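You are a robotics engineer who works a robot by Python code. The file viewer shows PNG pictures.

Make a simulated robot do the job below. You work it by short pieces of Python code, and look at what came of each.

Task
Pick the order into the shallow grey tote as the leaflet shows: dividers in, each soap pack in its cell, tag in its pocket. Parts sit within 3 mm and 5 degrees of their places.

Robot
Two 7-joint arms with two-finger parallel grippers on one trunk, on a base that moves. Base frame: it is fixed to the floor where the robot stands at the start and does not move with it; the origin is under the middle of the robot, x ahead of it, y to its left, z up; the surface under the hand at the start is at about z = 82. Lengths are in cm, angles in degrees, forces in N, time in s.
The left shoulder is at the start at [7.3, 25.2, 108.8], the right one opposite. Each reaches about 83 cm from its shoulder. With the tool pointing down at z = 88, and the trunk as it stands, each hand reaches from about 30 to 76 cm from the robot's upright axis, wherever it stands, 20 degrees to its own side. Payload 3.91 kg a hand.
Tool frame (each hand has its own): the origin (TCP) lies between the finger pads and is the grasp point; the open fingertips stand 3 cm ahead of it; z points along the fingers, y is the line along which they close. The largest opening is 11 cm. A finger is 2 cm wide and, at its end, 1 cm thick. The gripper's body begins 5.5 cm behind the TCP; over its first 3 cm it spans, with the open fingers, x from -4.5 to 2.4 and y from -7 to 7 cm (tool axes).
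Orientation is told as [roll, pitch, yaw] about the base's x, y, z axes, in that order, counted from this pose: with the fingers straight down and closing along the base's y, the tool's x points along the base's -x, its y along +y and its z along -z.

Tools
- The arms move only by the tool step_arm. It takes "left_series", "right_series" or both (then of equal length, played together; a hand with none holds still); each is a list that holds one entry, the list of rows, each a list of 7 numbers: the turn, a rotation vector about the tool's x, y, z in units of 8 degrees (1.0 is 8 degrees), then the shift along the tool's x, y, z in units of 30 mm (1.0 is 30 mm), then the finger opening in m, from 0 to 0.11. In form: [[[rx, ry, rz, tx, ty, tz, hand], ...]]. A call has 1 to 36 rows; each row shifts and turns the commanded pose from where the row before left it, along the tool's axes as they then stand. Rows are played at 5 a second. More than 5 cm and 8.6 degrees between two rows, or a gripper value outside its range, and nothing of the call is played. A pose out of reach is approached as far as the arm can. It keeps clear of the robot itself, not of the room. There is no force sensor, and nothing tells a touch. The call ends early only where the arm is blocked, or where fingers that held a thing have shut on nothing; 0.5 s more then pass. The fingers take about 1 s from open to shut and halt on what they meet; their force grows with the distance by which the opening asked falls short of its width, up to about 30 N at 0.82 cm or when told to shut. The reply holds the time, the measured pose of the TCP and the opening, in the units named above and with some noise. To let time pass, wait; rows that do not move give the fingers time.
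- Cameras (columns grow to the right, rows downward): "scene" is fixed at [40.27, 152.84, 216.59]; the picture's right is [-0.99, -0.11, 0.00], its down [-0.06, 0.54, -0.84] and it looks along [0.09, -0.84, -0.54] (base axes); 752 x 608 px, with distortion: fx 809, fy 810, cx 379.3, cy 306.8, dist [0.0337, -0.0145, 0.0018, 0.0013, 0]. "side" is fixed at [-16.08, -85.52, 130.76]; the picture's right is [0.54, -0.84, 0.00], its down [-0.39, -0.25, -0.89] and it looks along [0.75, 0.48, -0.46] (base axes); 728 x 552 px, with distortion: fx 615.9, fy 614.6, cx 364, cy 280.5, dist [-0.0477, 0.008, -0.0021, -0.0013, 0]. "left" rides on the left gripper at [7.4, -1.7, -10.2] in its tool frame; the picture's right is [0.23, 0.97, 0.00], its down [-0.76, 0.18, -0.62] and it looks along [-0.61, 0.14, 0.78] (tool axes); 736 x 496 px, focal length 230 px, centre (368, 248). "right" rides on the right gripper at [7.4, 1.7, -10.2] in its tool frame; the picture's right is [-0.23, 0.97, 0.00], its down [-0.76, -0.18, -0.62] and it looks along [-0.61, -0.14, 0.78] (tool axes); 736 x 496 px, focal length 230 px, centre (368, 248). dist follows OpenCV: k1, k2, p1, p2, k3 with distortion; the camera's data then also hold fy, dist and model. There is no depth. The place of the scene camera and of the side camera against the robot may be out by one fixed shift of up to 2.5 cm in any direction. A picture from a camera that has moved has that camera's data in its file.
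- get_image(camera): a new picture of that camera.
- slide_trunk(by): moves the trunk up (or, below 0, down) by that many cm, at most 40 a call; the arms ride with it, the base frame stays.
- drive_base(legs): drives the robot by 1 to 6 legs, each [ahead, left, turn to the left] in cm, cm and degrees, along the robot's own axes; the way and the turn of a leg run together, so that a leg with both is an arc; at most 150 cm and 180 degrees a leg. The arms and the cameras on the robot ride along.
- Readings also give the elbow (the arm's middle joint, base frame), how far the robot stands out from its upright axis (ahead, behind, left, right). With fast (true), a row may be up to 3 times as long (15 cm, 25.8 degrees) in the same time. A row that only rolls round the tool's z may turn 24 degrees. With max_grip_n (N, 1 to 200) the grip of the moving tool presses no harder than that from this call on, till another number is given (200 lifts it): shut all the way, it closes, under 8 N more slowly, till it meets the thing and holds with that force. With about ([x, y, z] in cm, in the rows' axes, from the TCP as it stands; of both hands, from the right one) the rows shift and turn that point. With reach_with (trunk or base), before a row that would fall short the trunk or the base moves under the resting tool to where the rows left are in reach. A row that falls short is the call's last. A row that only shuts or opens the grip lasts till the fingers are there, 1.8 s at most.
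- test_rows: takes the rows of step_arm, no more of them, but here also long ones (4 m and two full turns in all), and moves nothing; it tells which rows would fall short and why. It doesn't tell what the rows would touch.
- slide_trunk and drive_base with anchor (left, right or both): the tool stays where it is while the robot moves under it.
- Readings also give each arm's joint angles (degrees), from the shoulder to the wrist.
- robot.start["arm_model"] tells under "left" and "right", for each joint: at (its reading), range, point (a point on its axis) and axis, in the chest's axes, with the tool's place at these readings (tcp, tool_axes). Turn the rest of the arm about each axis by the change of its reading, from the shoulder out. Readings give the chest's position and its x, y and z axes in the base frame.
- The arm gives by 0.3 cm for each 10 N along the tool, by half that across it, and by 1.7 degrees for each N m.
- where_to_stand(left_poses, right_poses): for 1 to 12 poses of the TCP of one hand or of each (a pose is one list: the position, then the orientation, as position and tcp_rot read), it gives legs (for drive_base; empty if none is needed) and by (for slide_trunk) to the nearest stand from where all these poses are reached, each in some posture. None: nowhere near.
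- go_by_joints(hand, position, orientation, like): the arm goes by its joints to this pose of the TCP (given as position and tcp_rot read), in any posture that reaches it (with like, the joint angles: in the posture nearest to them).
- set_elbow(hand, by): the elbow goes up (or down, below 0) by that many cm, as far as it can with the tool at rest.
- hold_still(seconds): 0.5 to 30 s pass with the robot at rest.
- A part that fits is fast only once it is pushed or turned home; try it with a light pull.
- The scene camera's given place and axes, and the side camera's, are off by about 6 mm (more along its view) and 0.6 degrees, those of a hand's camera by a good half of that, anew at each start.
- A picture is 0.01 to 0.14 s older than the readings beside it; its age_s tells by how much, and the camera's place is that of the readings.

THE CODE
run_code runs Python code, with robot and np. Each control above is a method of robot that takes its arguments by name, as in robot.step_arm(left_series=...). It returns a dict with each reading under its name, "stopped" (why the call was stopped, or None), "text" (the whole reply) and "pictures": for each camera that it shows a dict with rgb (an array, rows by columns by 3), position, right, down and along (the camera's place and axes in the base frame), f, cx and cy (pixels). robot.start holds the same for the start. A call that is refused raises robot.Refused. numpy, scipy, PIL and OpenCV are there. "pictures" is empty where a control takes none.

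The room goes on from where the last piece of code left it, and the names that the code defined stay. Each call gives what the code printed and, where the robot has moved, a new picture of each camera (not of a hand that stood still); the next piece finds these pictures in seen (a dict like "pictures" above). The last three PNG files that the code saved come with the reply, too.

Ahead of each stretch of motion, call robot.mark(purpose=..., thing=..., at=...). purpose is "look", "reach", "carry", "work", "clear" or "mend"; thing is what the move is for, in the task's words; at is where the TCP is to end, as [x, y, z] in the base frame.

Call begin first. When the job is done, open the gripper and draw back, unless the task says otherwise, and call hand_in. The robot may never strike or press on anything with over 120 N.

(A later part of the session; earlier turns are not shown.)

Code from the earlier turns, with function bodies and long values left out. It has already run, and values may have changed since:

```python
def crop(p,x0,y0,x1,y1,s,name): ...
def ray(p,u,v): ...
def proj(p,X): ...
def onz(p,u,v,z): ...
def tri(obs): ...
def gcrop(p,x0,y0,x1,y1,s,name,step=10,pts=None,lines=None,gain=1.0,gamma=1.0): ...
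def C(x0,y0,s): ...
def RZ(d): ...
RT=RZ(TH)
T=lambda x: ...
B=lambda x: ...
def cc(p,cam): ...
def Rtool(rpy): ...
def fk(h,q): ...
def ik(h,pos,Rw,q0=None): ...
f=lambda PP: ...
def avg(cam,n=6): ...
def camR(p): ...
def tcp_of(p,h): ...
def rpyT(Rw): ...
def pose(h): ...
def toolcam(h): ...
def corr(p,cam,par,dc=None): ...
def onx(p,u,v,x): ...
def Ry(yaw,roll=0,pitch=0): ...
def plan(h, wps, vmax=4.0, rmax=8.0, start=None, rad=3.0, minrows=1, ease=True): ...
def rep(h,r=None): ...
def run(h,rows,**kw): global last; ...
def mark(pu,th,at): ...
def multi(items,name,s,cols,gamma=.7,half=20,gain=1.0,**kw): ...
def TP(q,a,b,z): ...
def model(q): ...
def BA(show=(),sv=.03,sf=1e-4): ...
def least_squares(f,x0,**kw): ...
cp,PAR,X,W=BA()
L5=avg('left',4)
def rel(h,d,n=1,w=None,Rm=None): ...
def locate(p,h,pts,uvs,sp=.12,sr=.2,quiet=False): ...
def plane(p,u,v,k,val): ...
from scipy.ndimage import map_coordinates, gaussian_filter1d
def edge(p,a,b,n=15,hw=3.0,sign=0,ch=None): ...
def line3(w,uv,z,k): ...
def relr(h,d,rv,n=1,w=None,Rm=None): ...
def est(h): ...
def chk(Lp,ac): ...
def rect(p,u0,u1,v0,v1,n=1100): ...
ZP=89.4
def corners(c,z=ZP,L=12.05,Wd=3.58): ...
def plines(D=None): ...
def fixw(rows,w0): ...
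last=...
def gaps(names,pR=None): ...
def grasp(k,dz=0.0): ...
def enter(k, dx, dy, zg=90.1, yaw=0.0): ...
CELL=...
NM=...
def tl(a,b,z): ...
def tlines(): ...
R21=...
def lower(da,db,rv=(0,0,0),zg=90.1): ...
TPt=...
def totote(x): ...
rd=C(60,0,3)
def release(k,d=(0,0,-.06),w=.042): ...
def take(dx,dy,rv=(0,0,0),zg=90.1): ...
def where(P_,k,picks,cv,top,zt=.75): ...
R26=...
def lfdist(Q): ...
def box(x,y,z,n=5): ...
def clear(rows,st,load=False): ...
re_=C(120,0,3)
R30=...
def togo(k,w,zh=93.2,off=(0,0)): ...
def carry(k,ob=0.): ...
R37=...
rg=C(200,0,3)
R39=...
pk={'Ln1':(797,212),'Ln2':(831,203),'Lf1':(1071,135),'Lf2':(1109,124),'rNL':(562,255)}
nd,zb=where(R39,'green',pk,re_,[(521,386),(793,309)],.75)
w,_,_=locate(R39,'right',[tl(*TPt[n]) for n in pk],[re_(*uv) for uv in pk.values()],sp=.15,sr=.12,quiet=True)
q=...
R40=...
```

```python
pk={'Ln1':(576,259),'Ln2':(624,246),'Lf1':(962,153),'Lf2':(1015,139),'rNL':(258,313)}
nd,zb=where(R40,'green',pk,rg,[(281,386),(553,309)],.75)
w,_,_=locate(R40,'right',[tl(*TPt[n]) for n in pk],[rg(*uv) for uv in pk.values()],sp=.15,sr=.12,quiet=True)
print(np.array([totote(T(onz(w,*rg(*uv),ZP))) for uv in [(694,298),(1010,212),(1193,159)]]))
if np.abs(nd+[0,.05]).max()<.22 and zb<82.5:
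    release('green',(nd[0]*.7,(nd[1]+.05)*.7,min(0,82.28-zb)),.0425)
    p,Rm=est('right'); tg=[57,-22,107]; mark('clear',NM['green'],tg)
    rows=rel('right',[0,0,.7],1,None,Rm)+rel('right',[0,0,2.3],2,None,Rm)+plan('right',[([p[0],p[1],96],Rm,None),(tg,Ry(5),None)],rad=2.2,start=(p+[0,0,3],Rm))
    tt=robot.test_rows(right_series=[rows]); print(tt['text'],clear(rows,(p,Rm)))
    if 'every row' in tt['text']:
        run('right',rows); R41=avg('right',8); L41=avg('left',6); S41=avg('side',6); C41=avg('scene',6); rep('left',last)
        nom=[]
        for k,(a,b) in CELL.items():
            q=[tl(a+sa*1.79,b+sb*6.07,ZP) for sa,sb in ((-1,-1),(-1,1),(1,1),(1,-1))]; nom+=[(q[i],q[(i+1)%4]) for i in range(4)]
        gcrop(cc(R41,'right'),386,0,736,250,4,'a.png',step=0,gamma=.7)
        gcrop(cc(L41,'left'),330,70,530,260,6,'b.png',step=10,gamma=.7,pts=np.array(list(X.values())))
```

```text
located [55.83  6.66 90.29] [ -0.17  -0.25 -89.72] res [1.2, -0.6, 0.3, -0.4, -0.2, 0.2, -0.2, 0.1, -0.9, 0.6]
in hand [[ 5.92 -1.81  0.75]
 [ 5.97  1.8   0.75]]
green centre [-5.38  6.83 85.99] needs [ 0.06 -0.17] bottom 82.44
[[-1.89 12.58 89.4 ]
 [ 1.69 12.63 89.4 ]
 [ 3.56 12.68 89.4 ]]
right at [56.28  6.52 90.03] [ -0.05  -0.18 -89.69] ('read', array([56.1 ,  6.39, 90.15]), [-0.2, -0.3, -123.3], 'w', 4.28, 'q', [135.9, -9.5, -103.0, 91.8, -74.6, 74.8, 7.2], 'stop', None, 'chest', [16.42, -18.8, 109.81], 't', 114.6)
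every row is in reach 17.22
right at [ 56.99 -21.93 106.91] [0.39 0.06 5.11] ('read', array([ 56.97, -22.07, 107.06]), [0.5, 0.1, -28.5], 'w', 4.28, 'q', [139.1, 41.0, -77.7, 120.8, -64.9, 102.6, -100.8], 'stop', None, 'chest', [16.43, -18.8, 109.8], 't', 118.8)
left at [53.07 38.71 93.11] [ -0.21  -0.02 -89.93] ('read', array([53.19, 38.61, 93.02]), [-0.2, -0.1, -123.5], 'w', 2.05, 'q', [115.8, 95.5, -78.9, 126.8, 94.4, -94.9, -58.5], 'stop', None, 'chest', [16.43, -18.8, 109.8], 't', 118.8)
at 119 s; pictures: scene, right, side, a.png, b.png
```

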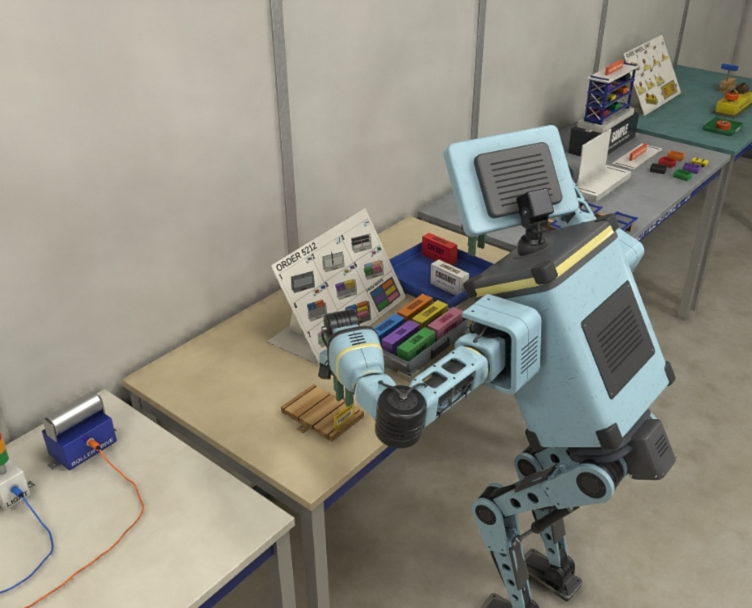

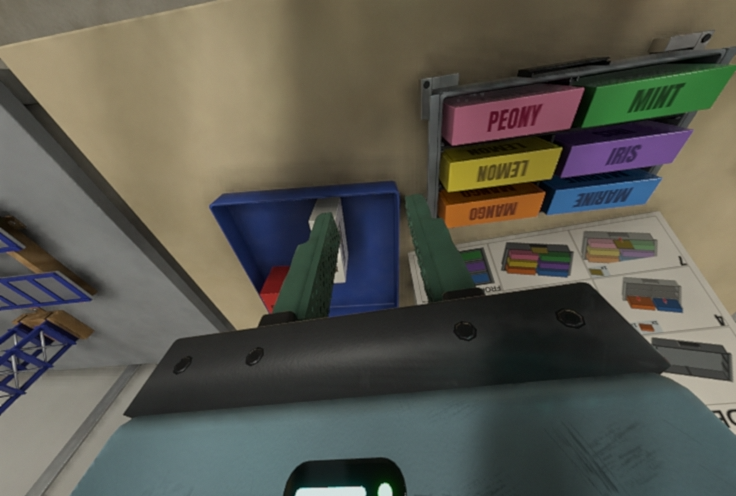

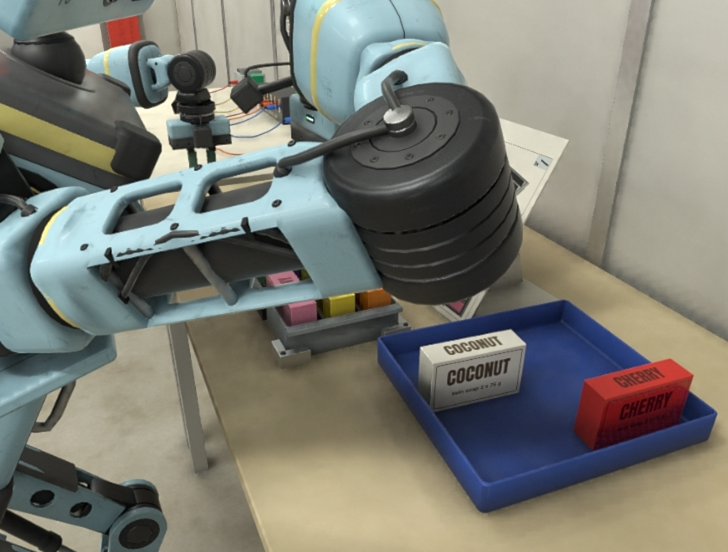

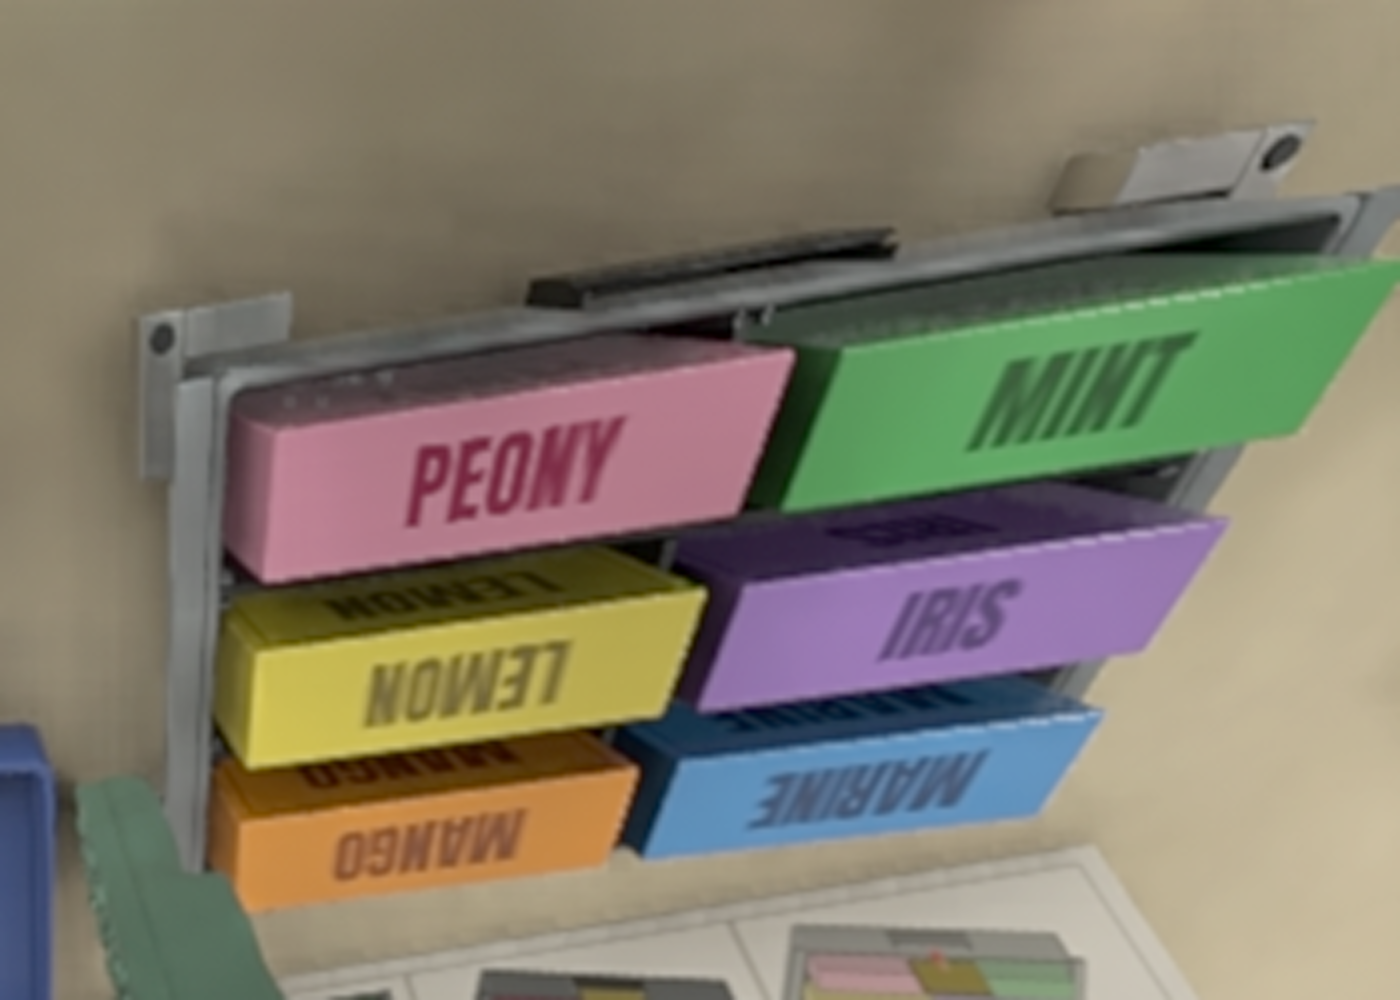

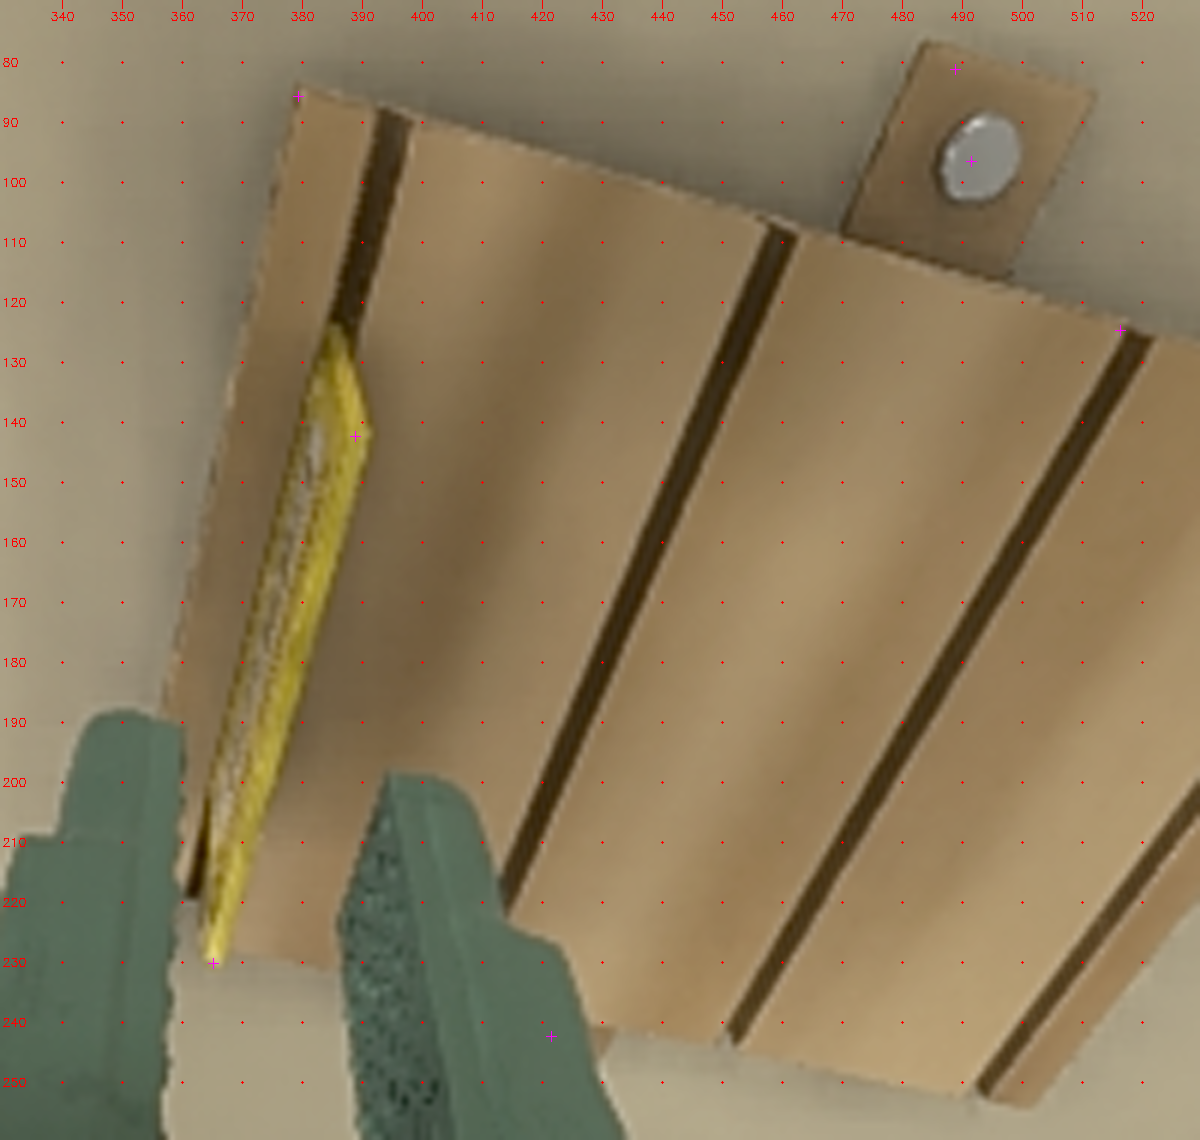

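```python
rh=C(386,0,4)
pk={'rNR':(222,378),'rNL':(1348,205),'N-':(738,322),'N+':(768,316)}
w,_,_=locate(R41,'right',[tl(*TPt[n]) for n in pk],[rh(*uv) for uv in pk.values()],sp=.15,sr=.1)
OV={'pink':[(273,428),(797,348),(738,514),(263,585)],'green':[(841,348),None,(1293,437),(781,510)],'yellow':[(254,650),(709,586),(663,716),(247,770)],'purple':[(746,581),(1230,517),(1142,651),(695,714)],'orange':[(243,818),(640,766),(605,866),None],'blue':[(679,757),(1107,710),(1038,817),(639,860)]}
for k,v in OV.items():
    q=[None if uv is None else totote(T(onz(w,*rh(*uv),ZP)))[:2] for uv in v]; cen=(q[0]+q[2])/2 if any(x is None for x in q) else np.mean(q,0)
    print(k,'off',cen-CELL[k],[None if x is None else x.round(2).tolist() for x in q])
wl=cc(L41,'left'); print(T(onz(wl,389.7,141.2,87.86)),T(onz(wl,365.3,230.3,87.86)),T(onz(wl,386,123.5,82.28)))
w4=W['l4']
for n,uv,z in [('plate outer',(420,34.7),85.4),('plate inner',(420,37.8),85.4),('wall outer',(420,47.4),86.85),('wall outer',(420,47.4),85.4),('cheek R out',(342,17),85.9),('cheek R in',(351,23),85.4)]: print(n,T(onz(w4,*uv,z)))
gcrop(L5,325,0,500,75,8,'a.png',gamma=.5,gain=1.5)
gcrop(R41,505,45,625,95,12,'b.png',gamma=.5,gain=1.5)
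```

```text
located [ 56.94 -22.05 106.99] [0.42 0.07 5.25] res [0.2, 1.7, 0.3, 0.1, -0.1, -0.7, -0.6, -0.3]
pink off [-0.06  0.02] [[-7.24, -12.82], [-7.22, -0.52], [-3.58, -0.47], [-3.49, -12.74]]
green off [ 0.01 -0.01] [[-7.07, 0.53], None, [-3.54, 12.76], [-3.53, 0.62]]
yellow off [0.11 0.01] [[-1.72, -12.84], [-1.78, -0.53], [1.95, -0.48], [2.0, -12.76]]
purple off [ 0.08 -0.17] [[-1.78, 0.43], [-1.73, 12.52], [1.81, 12.57], [2.02, 0.45]]
orange off [ 0.1  -0.01] [[3.68, -12.76], [3.55, -0.63], [7.17, -0.58], None]
blue off [-0.   -0.05] [[3.4, 0.47], [3.59, 12.7], [7.19, 12.8], [7.08, 0.48]]
[53.23 42.37 87.86] [53.26 35.35 87.86] [53.31 42.4  82.28]
plate outer [52.32  0.24 85.4 ]
plate inner [52.45  0.29 85.4 ]
wall outer [52.96  0.22 86.85]
wall outer [52.84  0.45 85.4 ]
cheek R out [52.7  -4.21 85.9 ]
cheek R in [52.78 -3.73 85.4 ]
at 119 s; pictures: a.png, b.png
```

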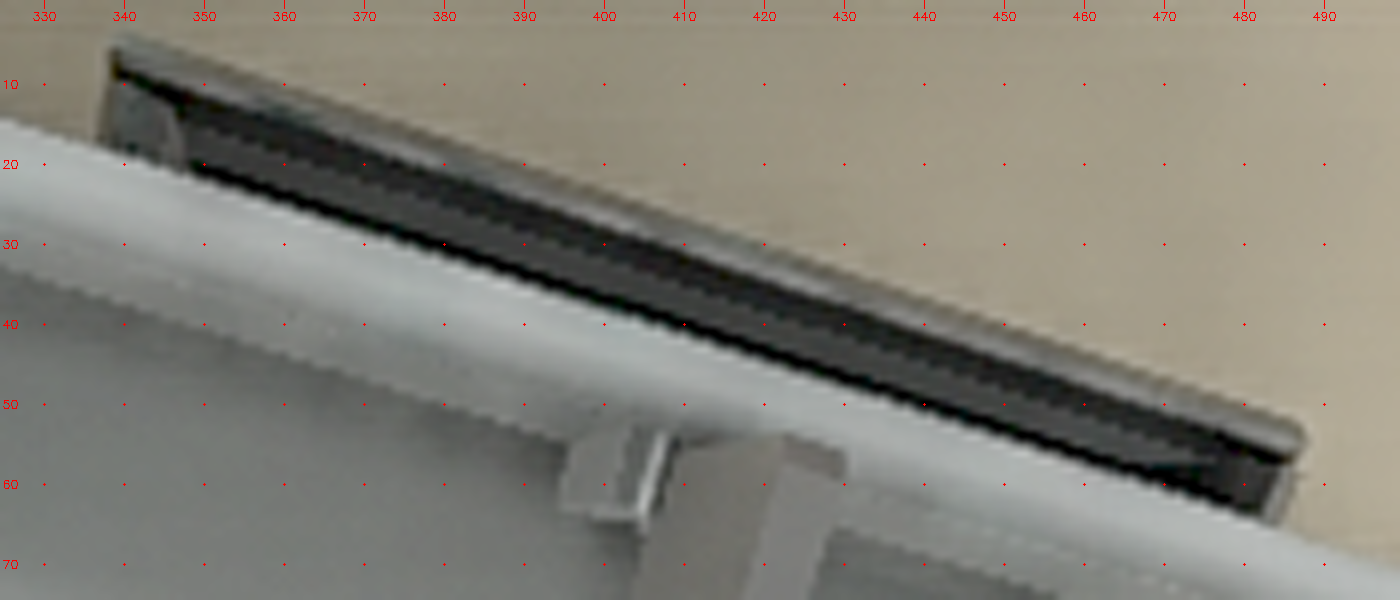

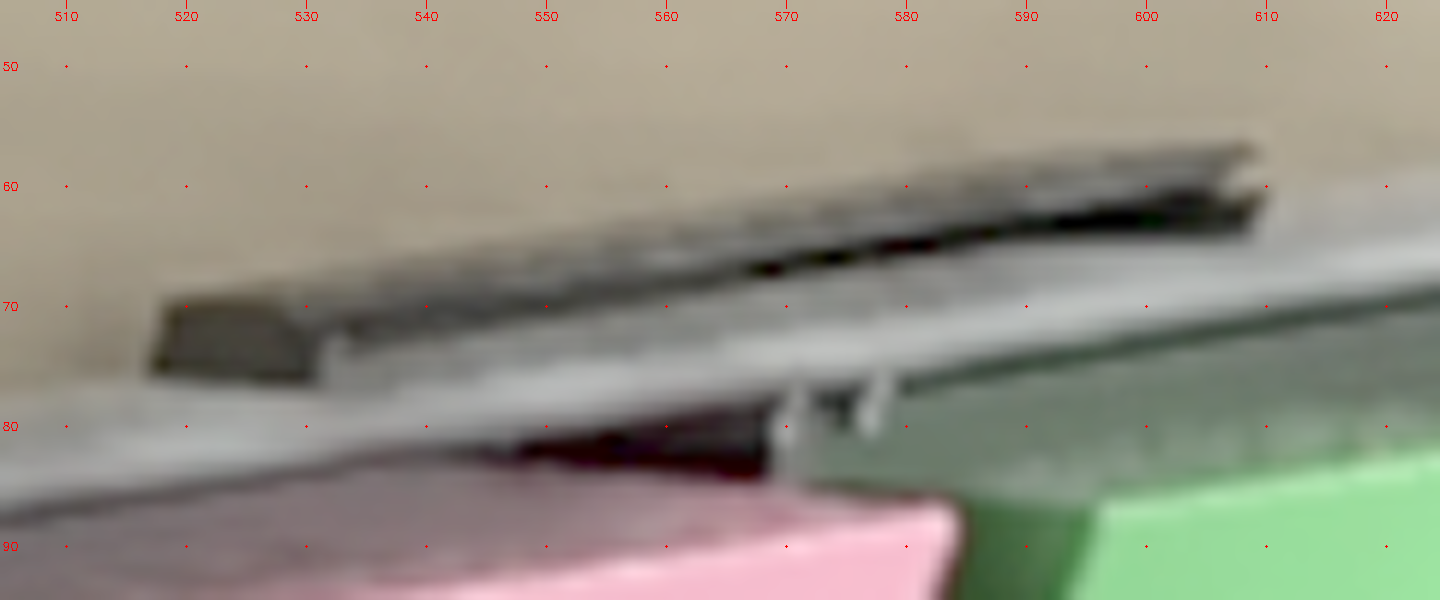

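```python
def tline(P_,w,a,b,z,k,ch=None,hw=2.0):
    uv=edge(P_,a,b,ch=ch,hw=hw); Q=np.array([totote(T(onz(w,*x,z))) for x in uv]); return round(float(np.median(Q[:,k])),3)
def loc(P_,pk,cv): return locate(P_,'right',[tl(*TPt[n]) for n in pk],[cv(*uv) for uv in pk.values()],sp=.15,sr=.12,quiet=True)[0]
w=loc(R37,{'N+':(265,288),'N-':(284,339),'xN':(599,220),'xF':(993,110)},rg); print('cam',totote(T(w['position'])))
print('purple right end',tline(R37,w,rg(730,154),rg(1000,76),89.35,1),'divider',tline(R37,w,rg(350,273),rg(550,213),86.55,1),tline(R37,w,rg(680,212),rg(950,140),86.55,1))
w=loc(R30,{'N+':(182,369),'N-':(211,413),'xN':(487,308),'xF':(822,211),'F+':(1197,75),'F-':(1183,150)},re_)
print('blue right end',tline(R30,w,re_(950,133),re_(1230,49),89.35,1))
w=loc(R40,{'Ln1':(576,259),'Ln2':(624,246),'Lf1':(962,153),'Lf2':(1015,139),'rNL':(258,313)},rg); print('cam',totote(T(w['position'])))
print('purple left end (bottom)',tline(R40,w,rg(660,252),rg(785,211),82.28,1,ch=(0,-1,1)),'wall',tline(R40,w,rg(870,163),rg(950,140),86.75,1),'divider end',totote(T(onz(w,*rg(603,239),86.55))))
w=loc(R26,{'Ln1':(357,407),'Ln2':(393,397),'Lf1':(655,325),'Lf2':(696,314),'rNL':(92,455),'rFL':(1013,193),'N+':(533,916),'N-':(545,931)},rd)
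print('blue left end (bottom)',tline(R26,w,rd(810,295),rd(935,260),82.28,1,ch=(-1,0,1)))
# leaflet top view profile
wv=cc(R21,'right'); o=X['lfTL']; im=rect(wv,.64,1.01,.66,1.01).astype(float)
g=im[230:270].mean(0).mean(1); from scipy.signal import argrelmin
print(argrelmin(gaussian_filter1d(g,1.5),order=5)[0])
g=im[:,300:400].mean(1).mean(1); print(argrelmin(gaussian_filter1d(g,1.5),order=5)[0])
```

```text
cam [-3.9   0.63 99.15]
purple right end 0.436 divider 0.274 -0.139
blue right end 0.518
cam [-3.89 14.09 99.44]
purple left end (bottom) 12.596 wall 13.295 divider end [-2.61 13.21 86.55]
blue left end (bottom) 12.717
[  41   57   68   84  127  138  161  177  199  210  231  244  271  319  331  436  463  481  495  517  533  551  586  599  624  633  645  656  677
  708  723  735  771  803  845  869  912  939  974 1008 1037 1089]
[  9  24  53  63  83 110 148 172 196 211 296 318 345 403 447 468 496 577 595 618 673 699 735]
at 119 s; pictures: none, as the robot has not moved
```

```python
p,Rm=est('left')
mark('reach','tag',[53.3,40.0,89.38])
run('left',relr('left',[.19,1.15+.15,-1.6],[.15,0,0],2,.02)+rel('left',[0,0,89.38-p[2]+1.6],2,.02)+[[0,0,0,0,0,0,0.0]])
L42=avg('left',4); p,Rm=est('left'); gz=p[2]
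if .1<last['left_width']<.45:
    mark('carry','tag',[52.45,0.95,90.4])
    Rt=Ry(-89.9,rpyT(RT@Rm)[0],-1.5); print(Rt[:,2])
    rows=plan('left',[([p[0],p[1],96.3],Rm,0),([51.8,22,97.5],Rt,0),([52.0,1.2,97.3],Rt,0),([52.3,.95,94.6],Rt,0)],rad=2.0,start=(p,Rm))
    t=robot.test_rows(left_series=[rows]); print(t['text'])
    if 'every row' in t['text']:
        run('left',rows); L43=avg('left',6); R43=avg('right',6)
        gcrop(L43,320,60,480,280,5,'a.png',gamma=.6,gain=1.3)
        gcrop(R43,490,20,720,130,6,'b.png',gamma=.6,gain=1.2)
gcrop(L42,320,60,480,280,5,'c.png',gamma=.7)
```

```text
left at [53.31 40.1  89.55] [ -0.38  -0.18 -89.87] ('read', array([53.45, 40.05, 89.49]), [-0.4, -0.1, -123.7], 'w', 0.12, 'q', [111.6, 96.3, -82.1, 124.8, 90.4, -88.8, -61.6], 'stop', None, 'chest', [16.41, -18.8, 109.8], 't', 120.5)
[-0.01 -0.03 -1.  ]
every row is in reach
left at [52.38  0.7  94.33] [ -0.15  -1.26 -89.85] ('read', array([52.3 ,  0.6 , 94.38]), [-0.2, -1.2, -123.4], 'w', 0.12, 'q', [123.8, 27.6, -83.8, 130.6, 97.1, -92.7, 13.4], 'stop', None, 'chest', [16.42, -18.79, 109.87], 't', 123.7)
at 124 s; pictures: scene, left, side, a.png, b.png, c.png
```

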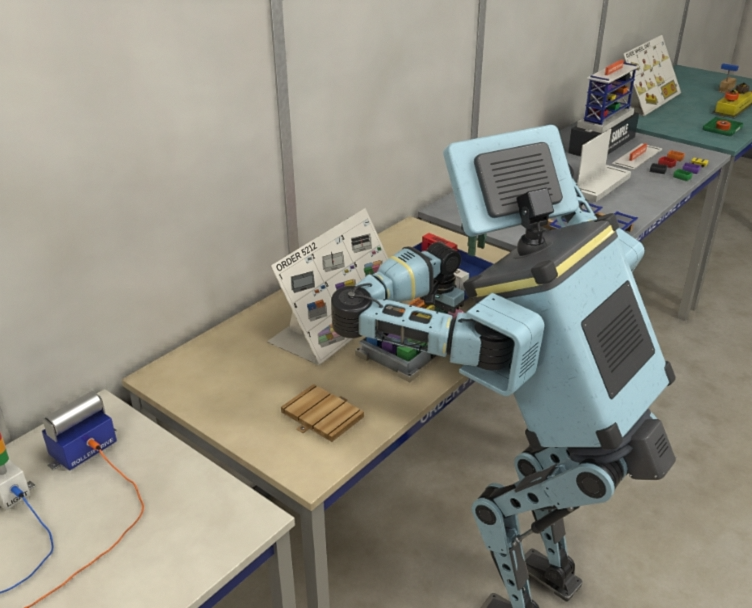

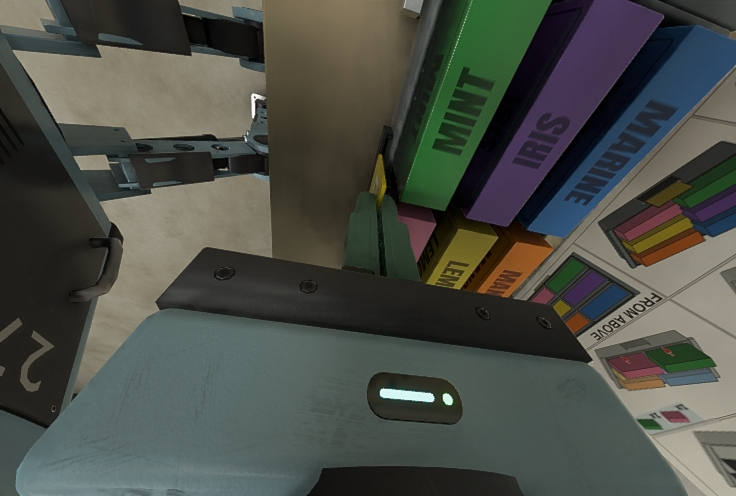

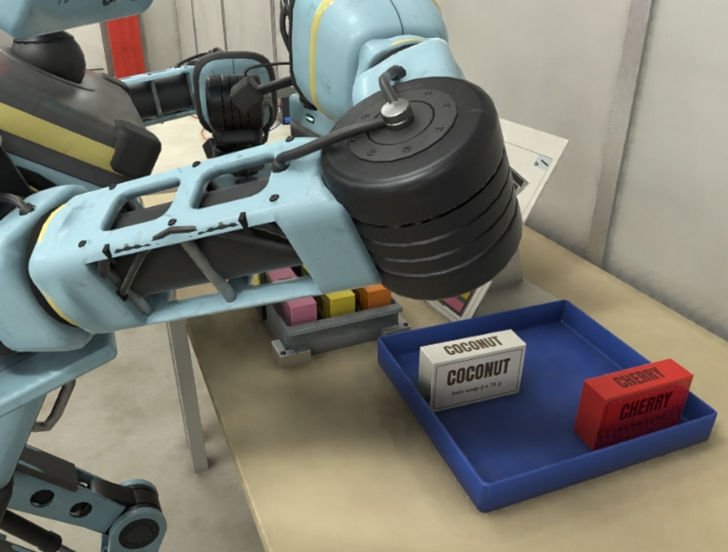

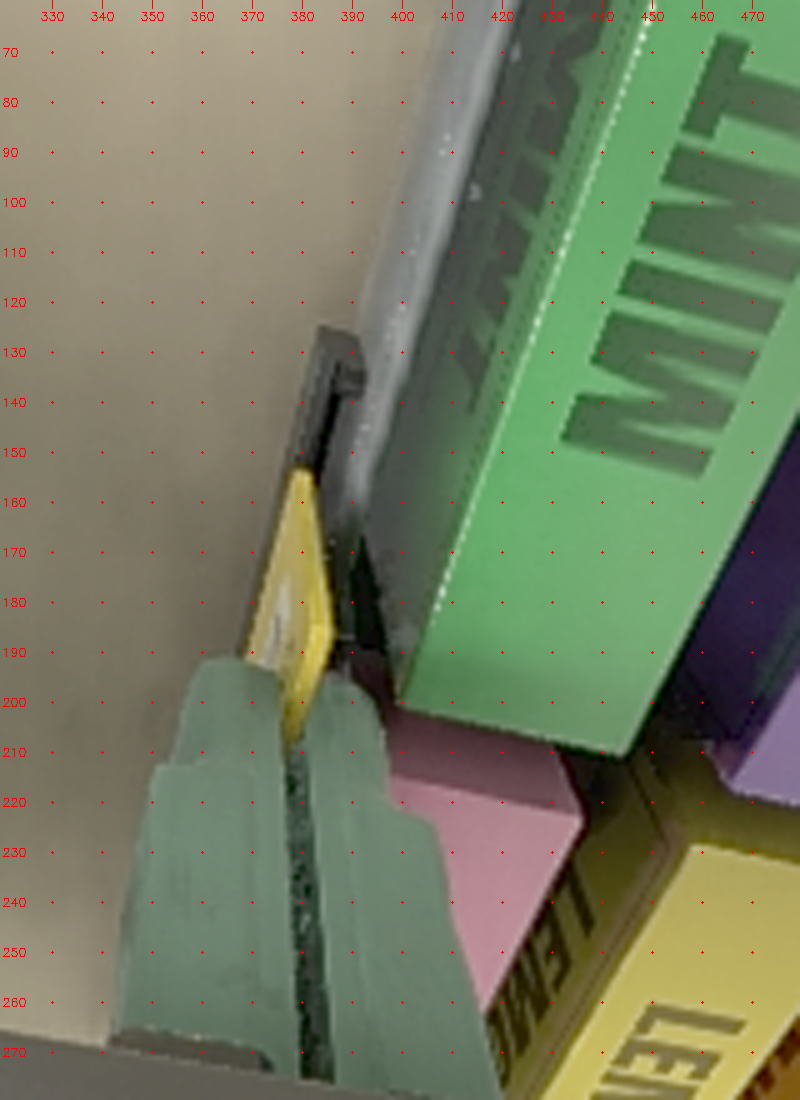

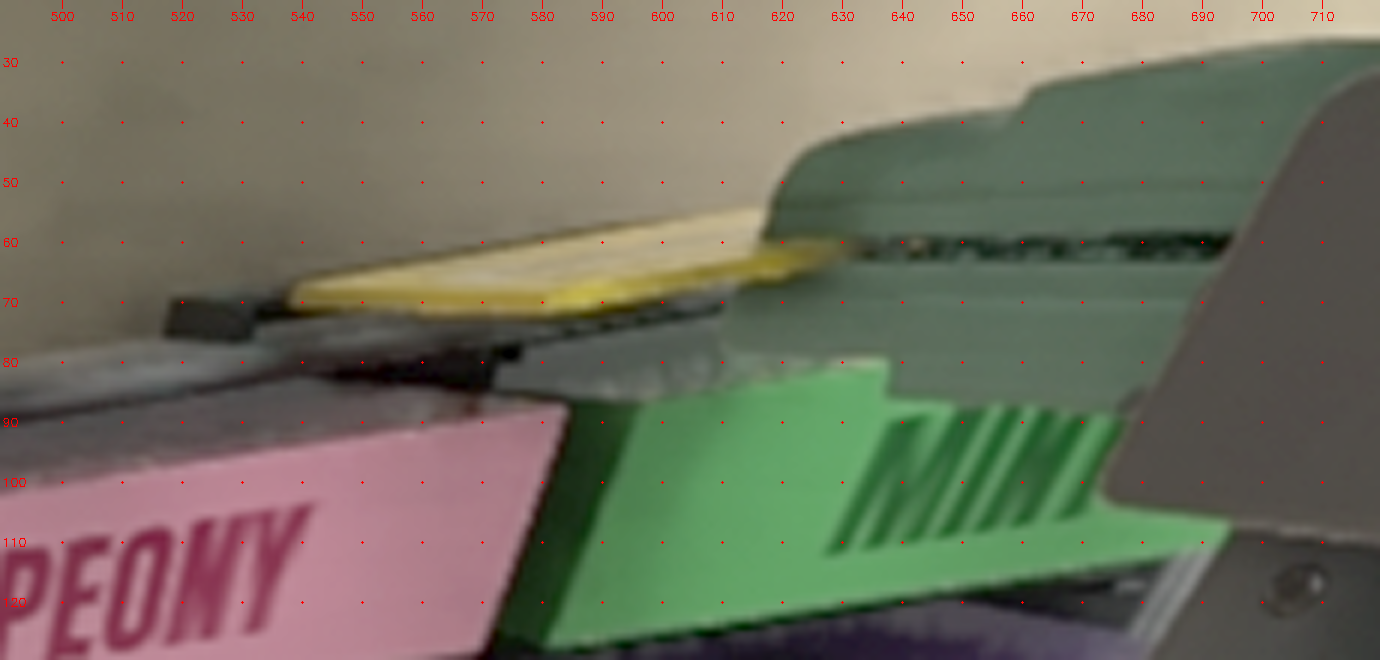

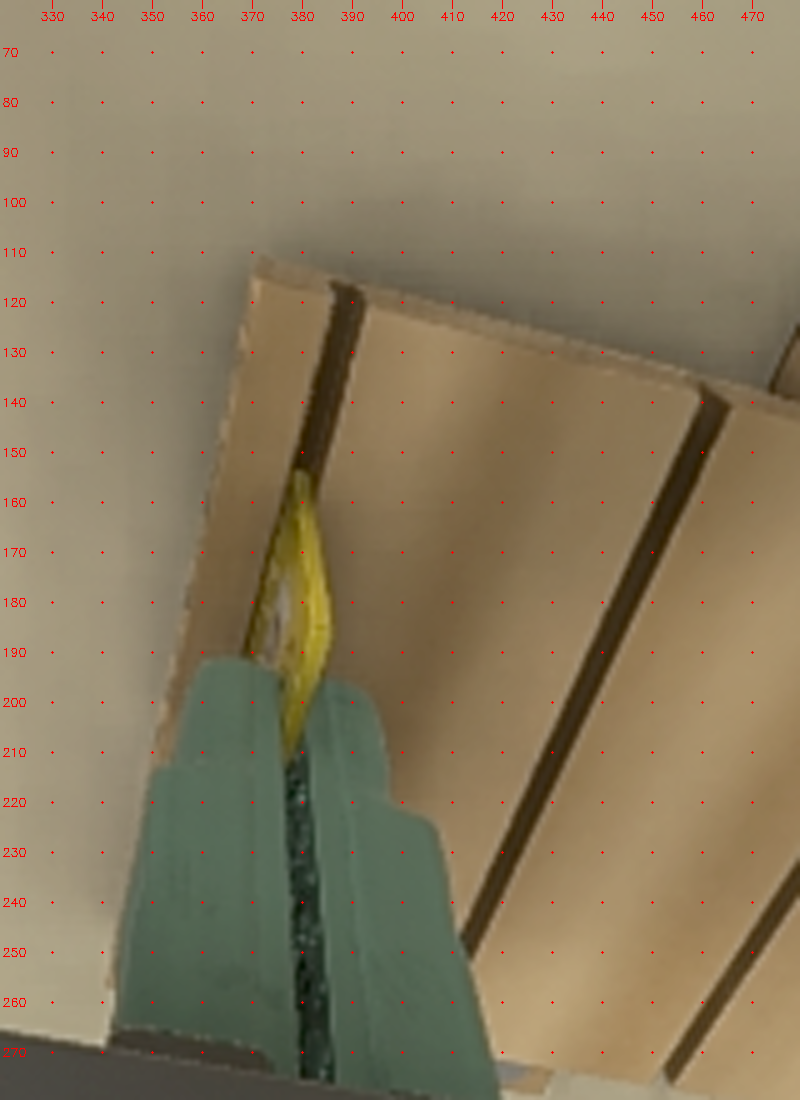

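```python
wl=cc(L43,'left'); p,Rm=pose('left'); zb=p[2]-(gz-82.28); print(zb)
print('tag L bottom',T(onz(wl,379.8,152.8,zb)),'top',T(onz(wl,384.8,185.5,zb+5.58)))
print('pocket corner',T(onz(wl,383.5,124.3,85.4)),'cheek',T(onz(wl,390,134,85.95)),T(onz(wl,389,139,85.45)))
c_,sd=line3(wl,edge(L43,(382.6,128),(375.5,158),n=8),85.4,0); print('plate outer',np.polyval(c_,2.5),np.degrees(c_[0]))
c_,sd=line3(wl,edge(L43,(408,62),(392,118),n=8,ch=(1,0,-1)),82.05,0); print('wall foot',np.polyval(c_,5),np.degrees(c_[0]))
print('green',T(onz(wl,400,201,ZP)),T(onz(wl,449,64,ZP)),'pink far corner',T(onz(wl,436.5,223,ZP)),'green far corner',T(onz(wl,445,211.5,ZP)))
print('purple',T(onz(wl,466,219,ZP)),T(onz(wl,510,228,ZP)),T(onz(wl,664,17,ZP)),'yellow',T(onz(wl,457,228,ZP)))
wr=cc(R43,'right')
print('R: tag R bottom',T(onz(wr,537.7,69.5,zb)),'top',T(onz(wr,582,70,zb+5.58)),'pocket',T(onz(wr,527,69,85.4)),T(onz(wr,518.2,69.4,83.1)),T(onz(wr,516.8,75.8,83.1)),'pink',T(onz(wr,584.6,86.8,ZP)),'green',T(onz(wr,596,86.8,ZP)))
gcrop(L43,365,110,410,165,20,'a.png',gamma=.6,gain=1.5)
```

```text
87.08923523769423
tag L bottom [52.34  2.84 87.09] top [52.44  2.85 92.67]
pocket corner [52.25  4.41 85.4 ] cheek [52.85  4.   85.95] [52.94  3.53 85.45]
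plate outer 52.3233627401505 -5.0442667028289865
wall foot 53.222068908746984 -0.5259691069704774
green [54.43  0.56 89.4 ] [54.37  8.64 89.4 ] pink far corner [57.83 -0.59 89.4 ] green far corner [58.02  0.52 89.4 ]
purple [59.89  0.29 89.4 ] [63.7   0.36 89.4 ] [63.32 12.54 89.4 ] yellow [59.62 -0.65 89.4 ]
R: tag R bottom [52.35 -4.22 87.09] top [52.37 -3.91 92.67] pocket [52.3  -4.37 85.4 ] [52.39 -4.1  83.1 ] [52.98 -4.11 83.1 ] pink [54.13 -0.71 89.4 ] green [54.28  0.38 89.4 ]
at 124 s; pictures: a.png
```

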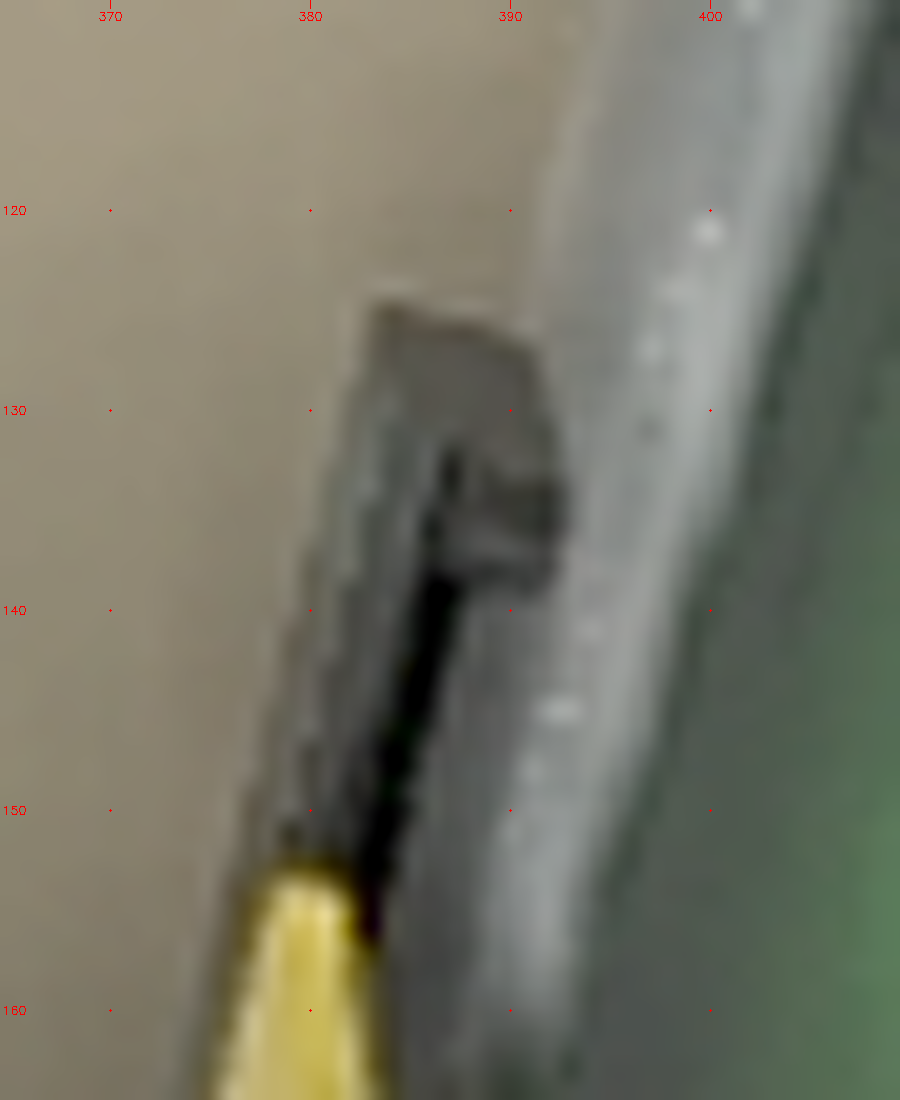

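```python
run('left',rel('left',[.4,.5,-.75],2))
L44=avg('left',6); R44=avg('right',6)
wl=cc(L44,'left'); p,Rm=pose('left'); zb=p[2]-(gz-82.28); print(zb,T(onz(wl,380.2,153,zb)))
gcrop(L44,360,115,410,175,18,'a.png',gamma=.6,gain=1.5)
gcrop(R44,505,45,625,100,12,'b.png',gamma=.6,gain=1.3)
```

```text
left at [52.72  1.18 93.84] [ -0.1   -1.34 -89.84] ('read', array([52.92,  1.04, 93.6 ]), [-0.1, -1.3, -123.6], 'w', 0.12, 'q', [123.0, 29.0, -84.3, 130.7, 95.8, -92.5, 12.0], 'stop', None, 'chest', [16.41, -18.8, 109.87], 't', 124.6)
86.60138378516757 [52.72  3.31 86.6 ]
at 125 s; pictures: scene, left, side, a.png, b.png
```

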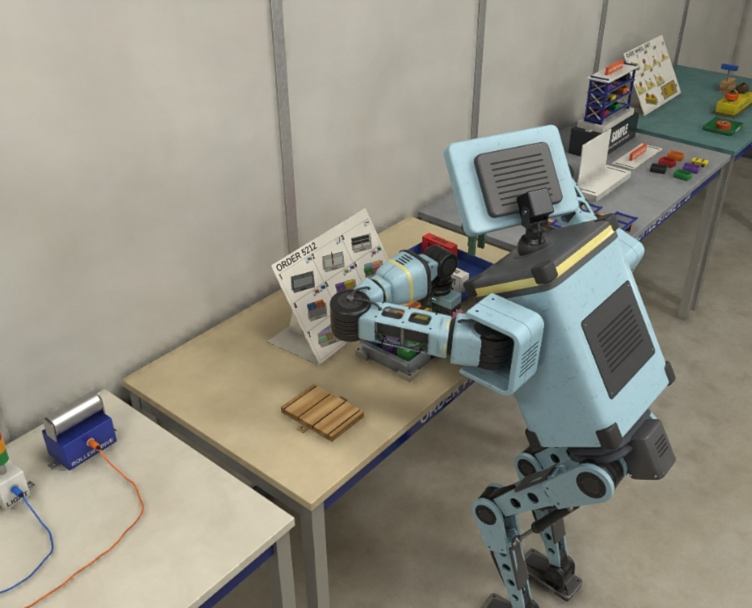

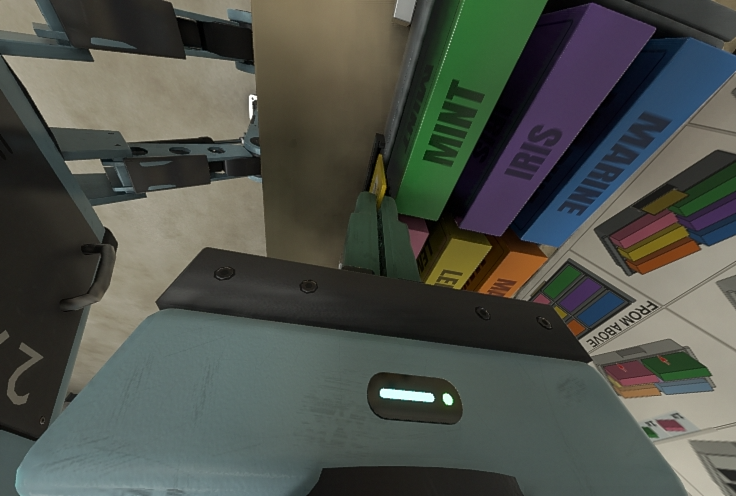

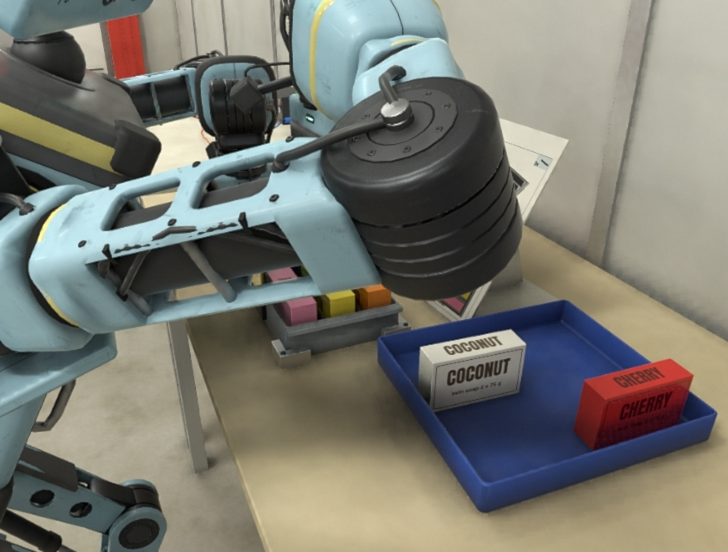

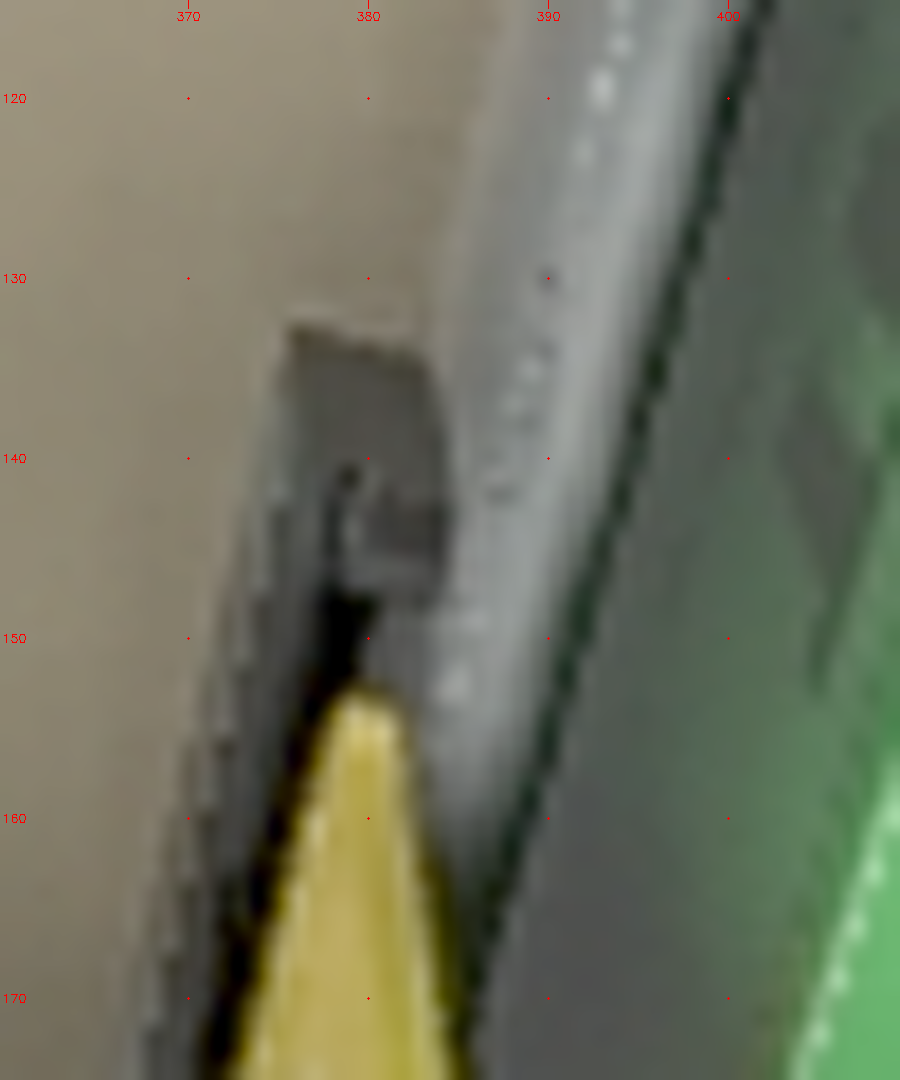

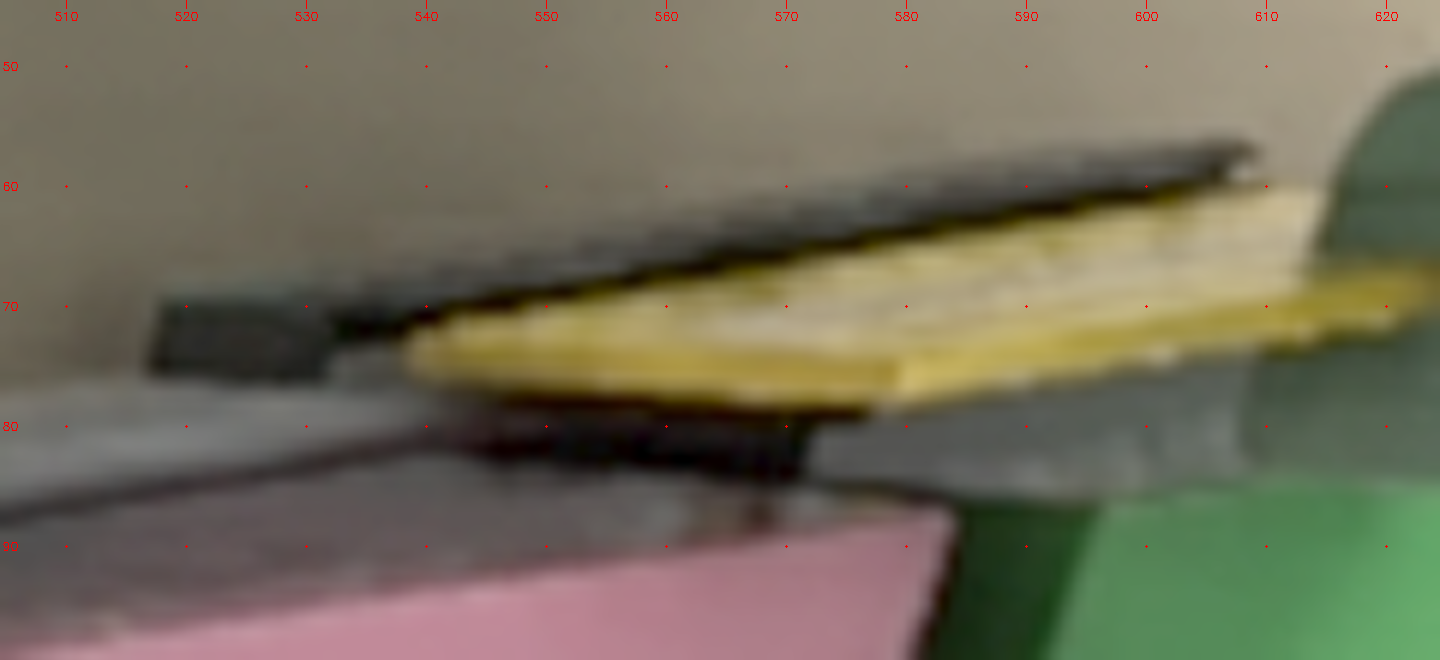

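```python
zb=86.5+.1
print('tag',T(onz(wl,380,153,zb)))
print('pocket bottom corners',T(onz(wl,375.7,132.4,83.2)),T(onz(wl,383.3,134.5,83.2)))
print('plate inner',T(onz(wl,377,149.5,85.45)),'cheek top',T(onz(wl,384.7,142.7,86.0)),'cheek inner',T(onz(wl,383.7,148.3,85.7)))
c_,sd=line3(wl,edge(L44,(446,45),(400,190),n=12,hw=4,ch=(-1,1,0)),ZP+.1,0); print('green top edge',np.polyval(c_,1.5),sd)
print('finger',p+Rm@[0,1.1,3],p+Rm@[0,1.1,1])
wr=cc(R44,'right')
print('R: tag',T(onz(wr,538,74,86.5)),T(onz(wr,579.5,76.5,86.5+5.58)),'pocket',T(onz(wr,518.2,69.4,83.1)),T(onz(wr,516.8,75.8,83.1)),'plate inner',T(onz(wr,545,69,85.4)),'L corner',T(onz(wr,609.3,56.8,85.4)))
```

```text
tag [52.71  3.3  86.6 ]
pocket bottom corners [52.31  3.83 83.2 ] [52.97  3.82 83.2 ]
plate inner [52.54  3.16 85.45] cheek top [52.92  3.92 86.  ] cheek inner [52.99  3.44 85.7 ]
green top edge 54.17116035687076 0.052051952648979286
finger [53.81  1.11 90.84] [53.82  1.16 92.84]
R: tag [52.79 -3.75 86.5 ] [52.87 -3.51 92.08] pocket [52.4  -4.12 83.1 ] [52.98 -4.12 83.1 ] plate inner [52.56 -2.5  85.4 ] L corner [52.42  3.74 85.4 ]
at 125 s; pictures: none, as the robot has not moved
```

```python
run('left',rel('left',[0,.05,-.4],1)+rel('left',[0,0,-1.5],3))
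L45=avg('left',5); R45=avg('right',5); S45=avg('side',4)
gcrop(L45,350,125,440,235,10,'a.png',gamma=.6,gain=1.5)
gcrop(R45,505,45,625,100,12,'b.png',gamma=.6,gain=1.3)
gcrop(S45,230,250,340,340,8,'c.png',gamma=.7,step=0)
```

```text
left at [52.6   1.33 91.83] [ -0.    -1.39 -89.95] ('read', array([52.71,  1.2 , 91.74]), [0.0, -1.3, -123.6], 'w', 0.12, 'q', [120.8, 29.2, -86.3, 131.3, 92.4, -91.4, 12.1], 'stop', None, 'chest', [16.43, -18.8, 109.87], 't', 125.7)
at 126 s; pictures: scene, left, side, a.png, b.png, c.png
```

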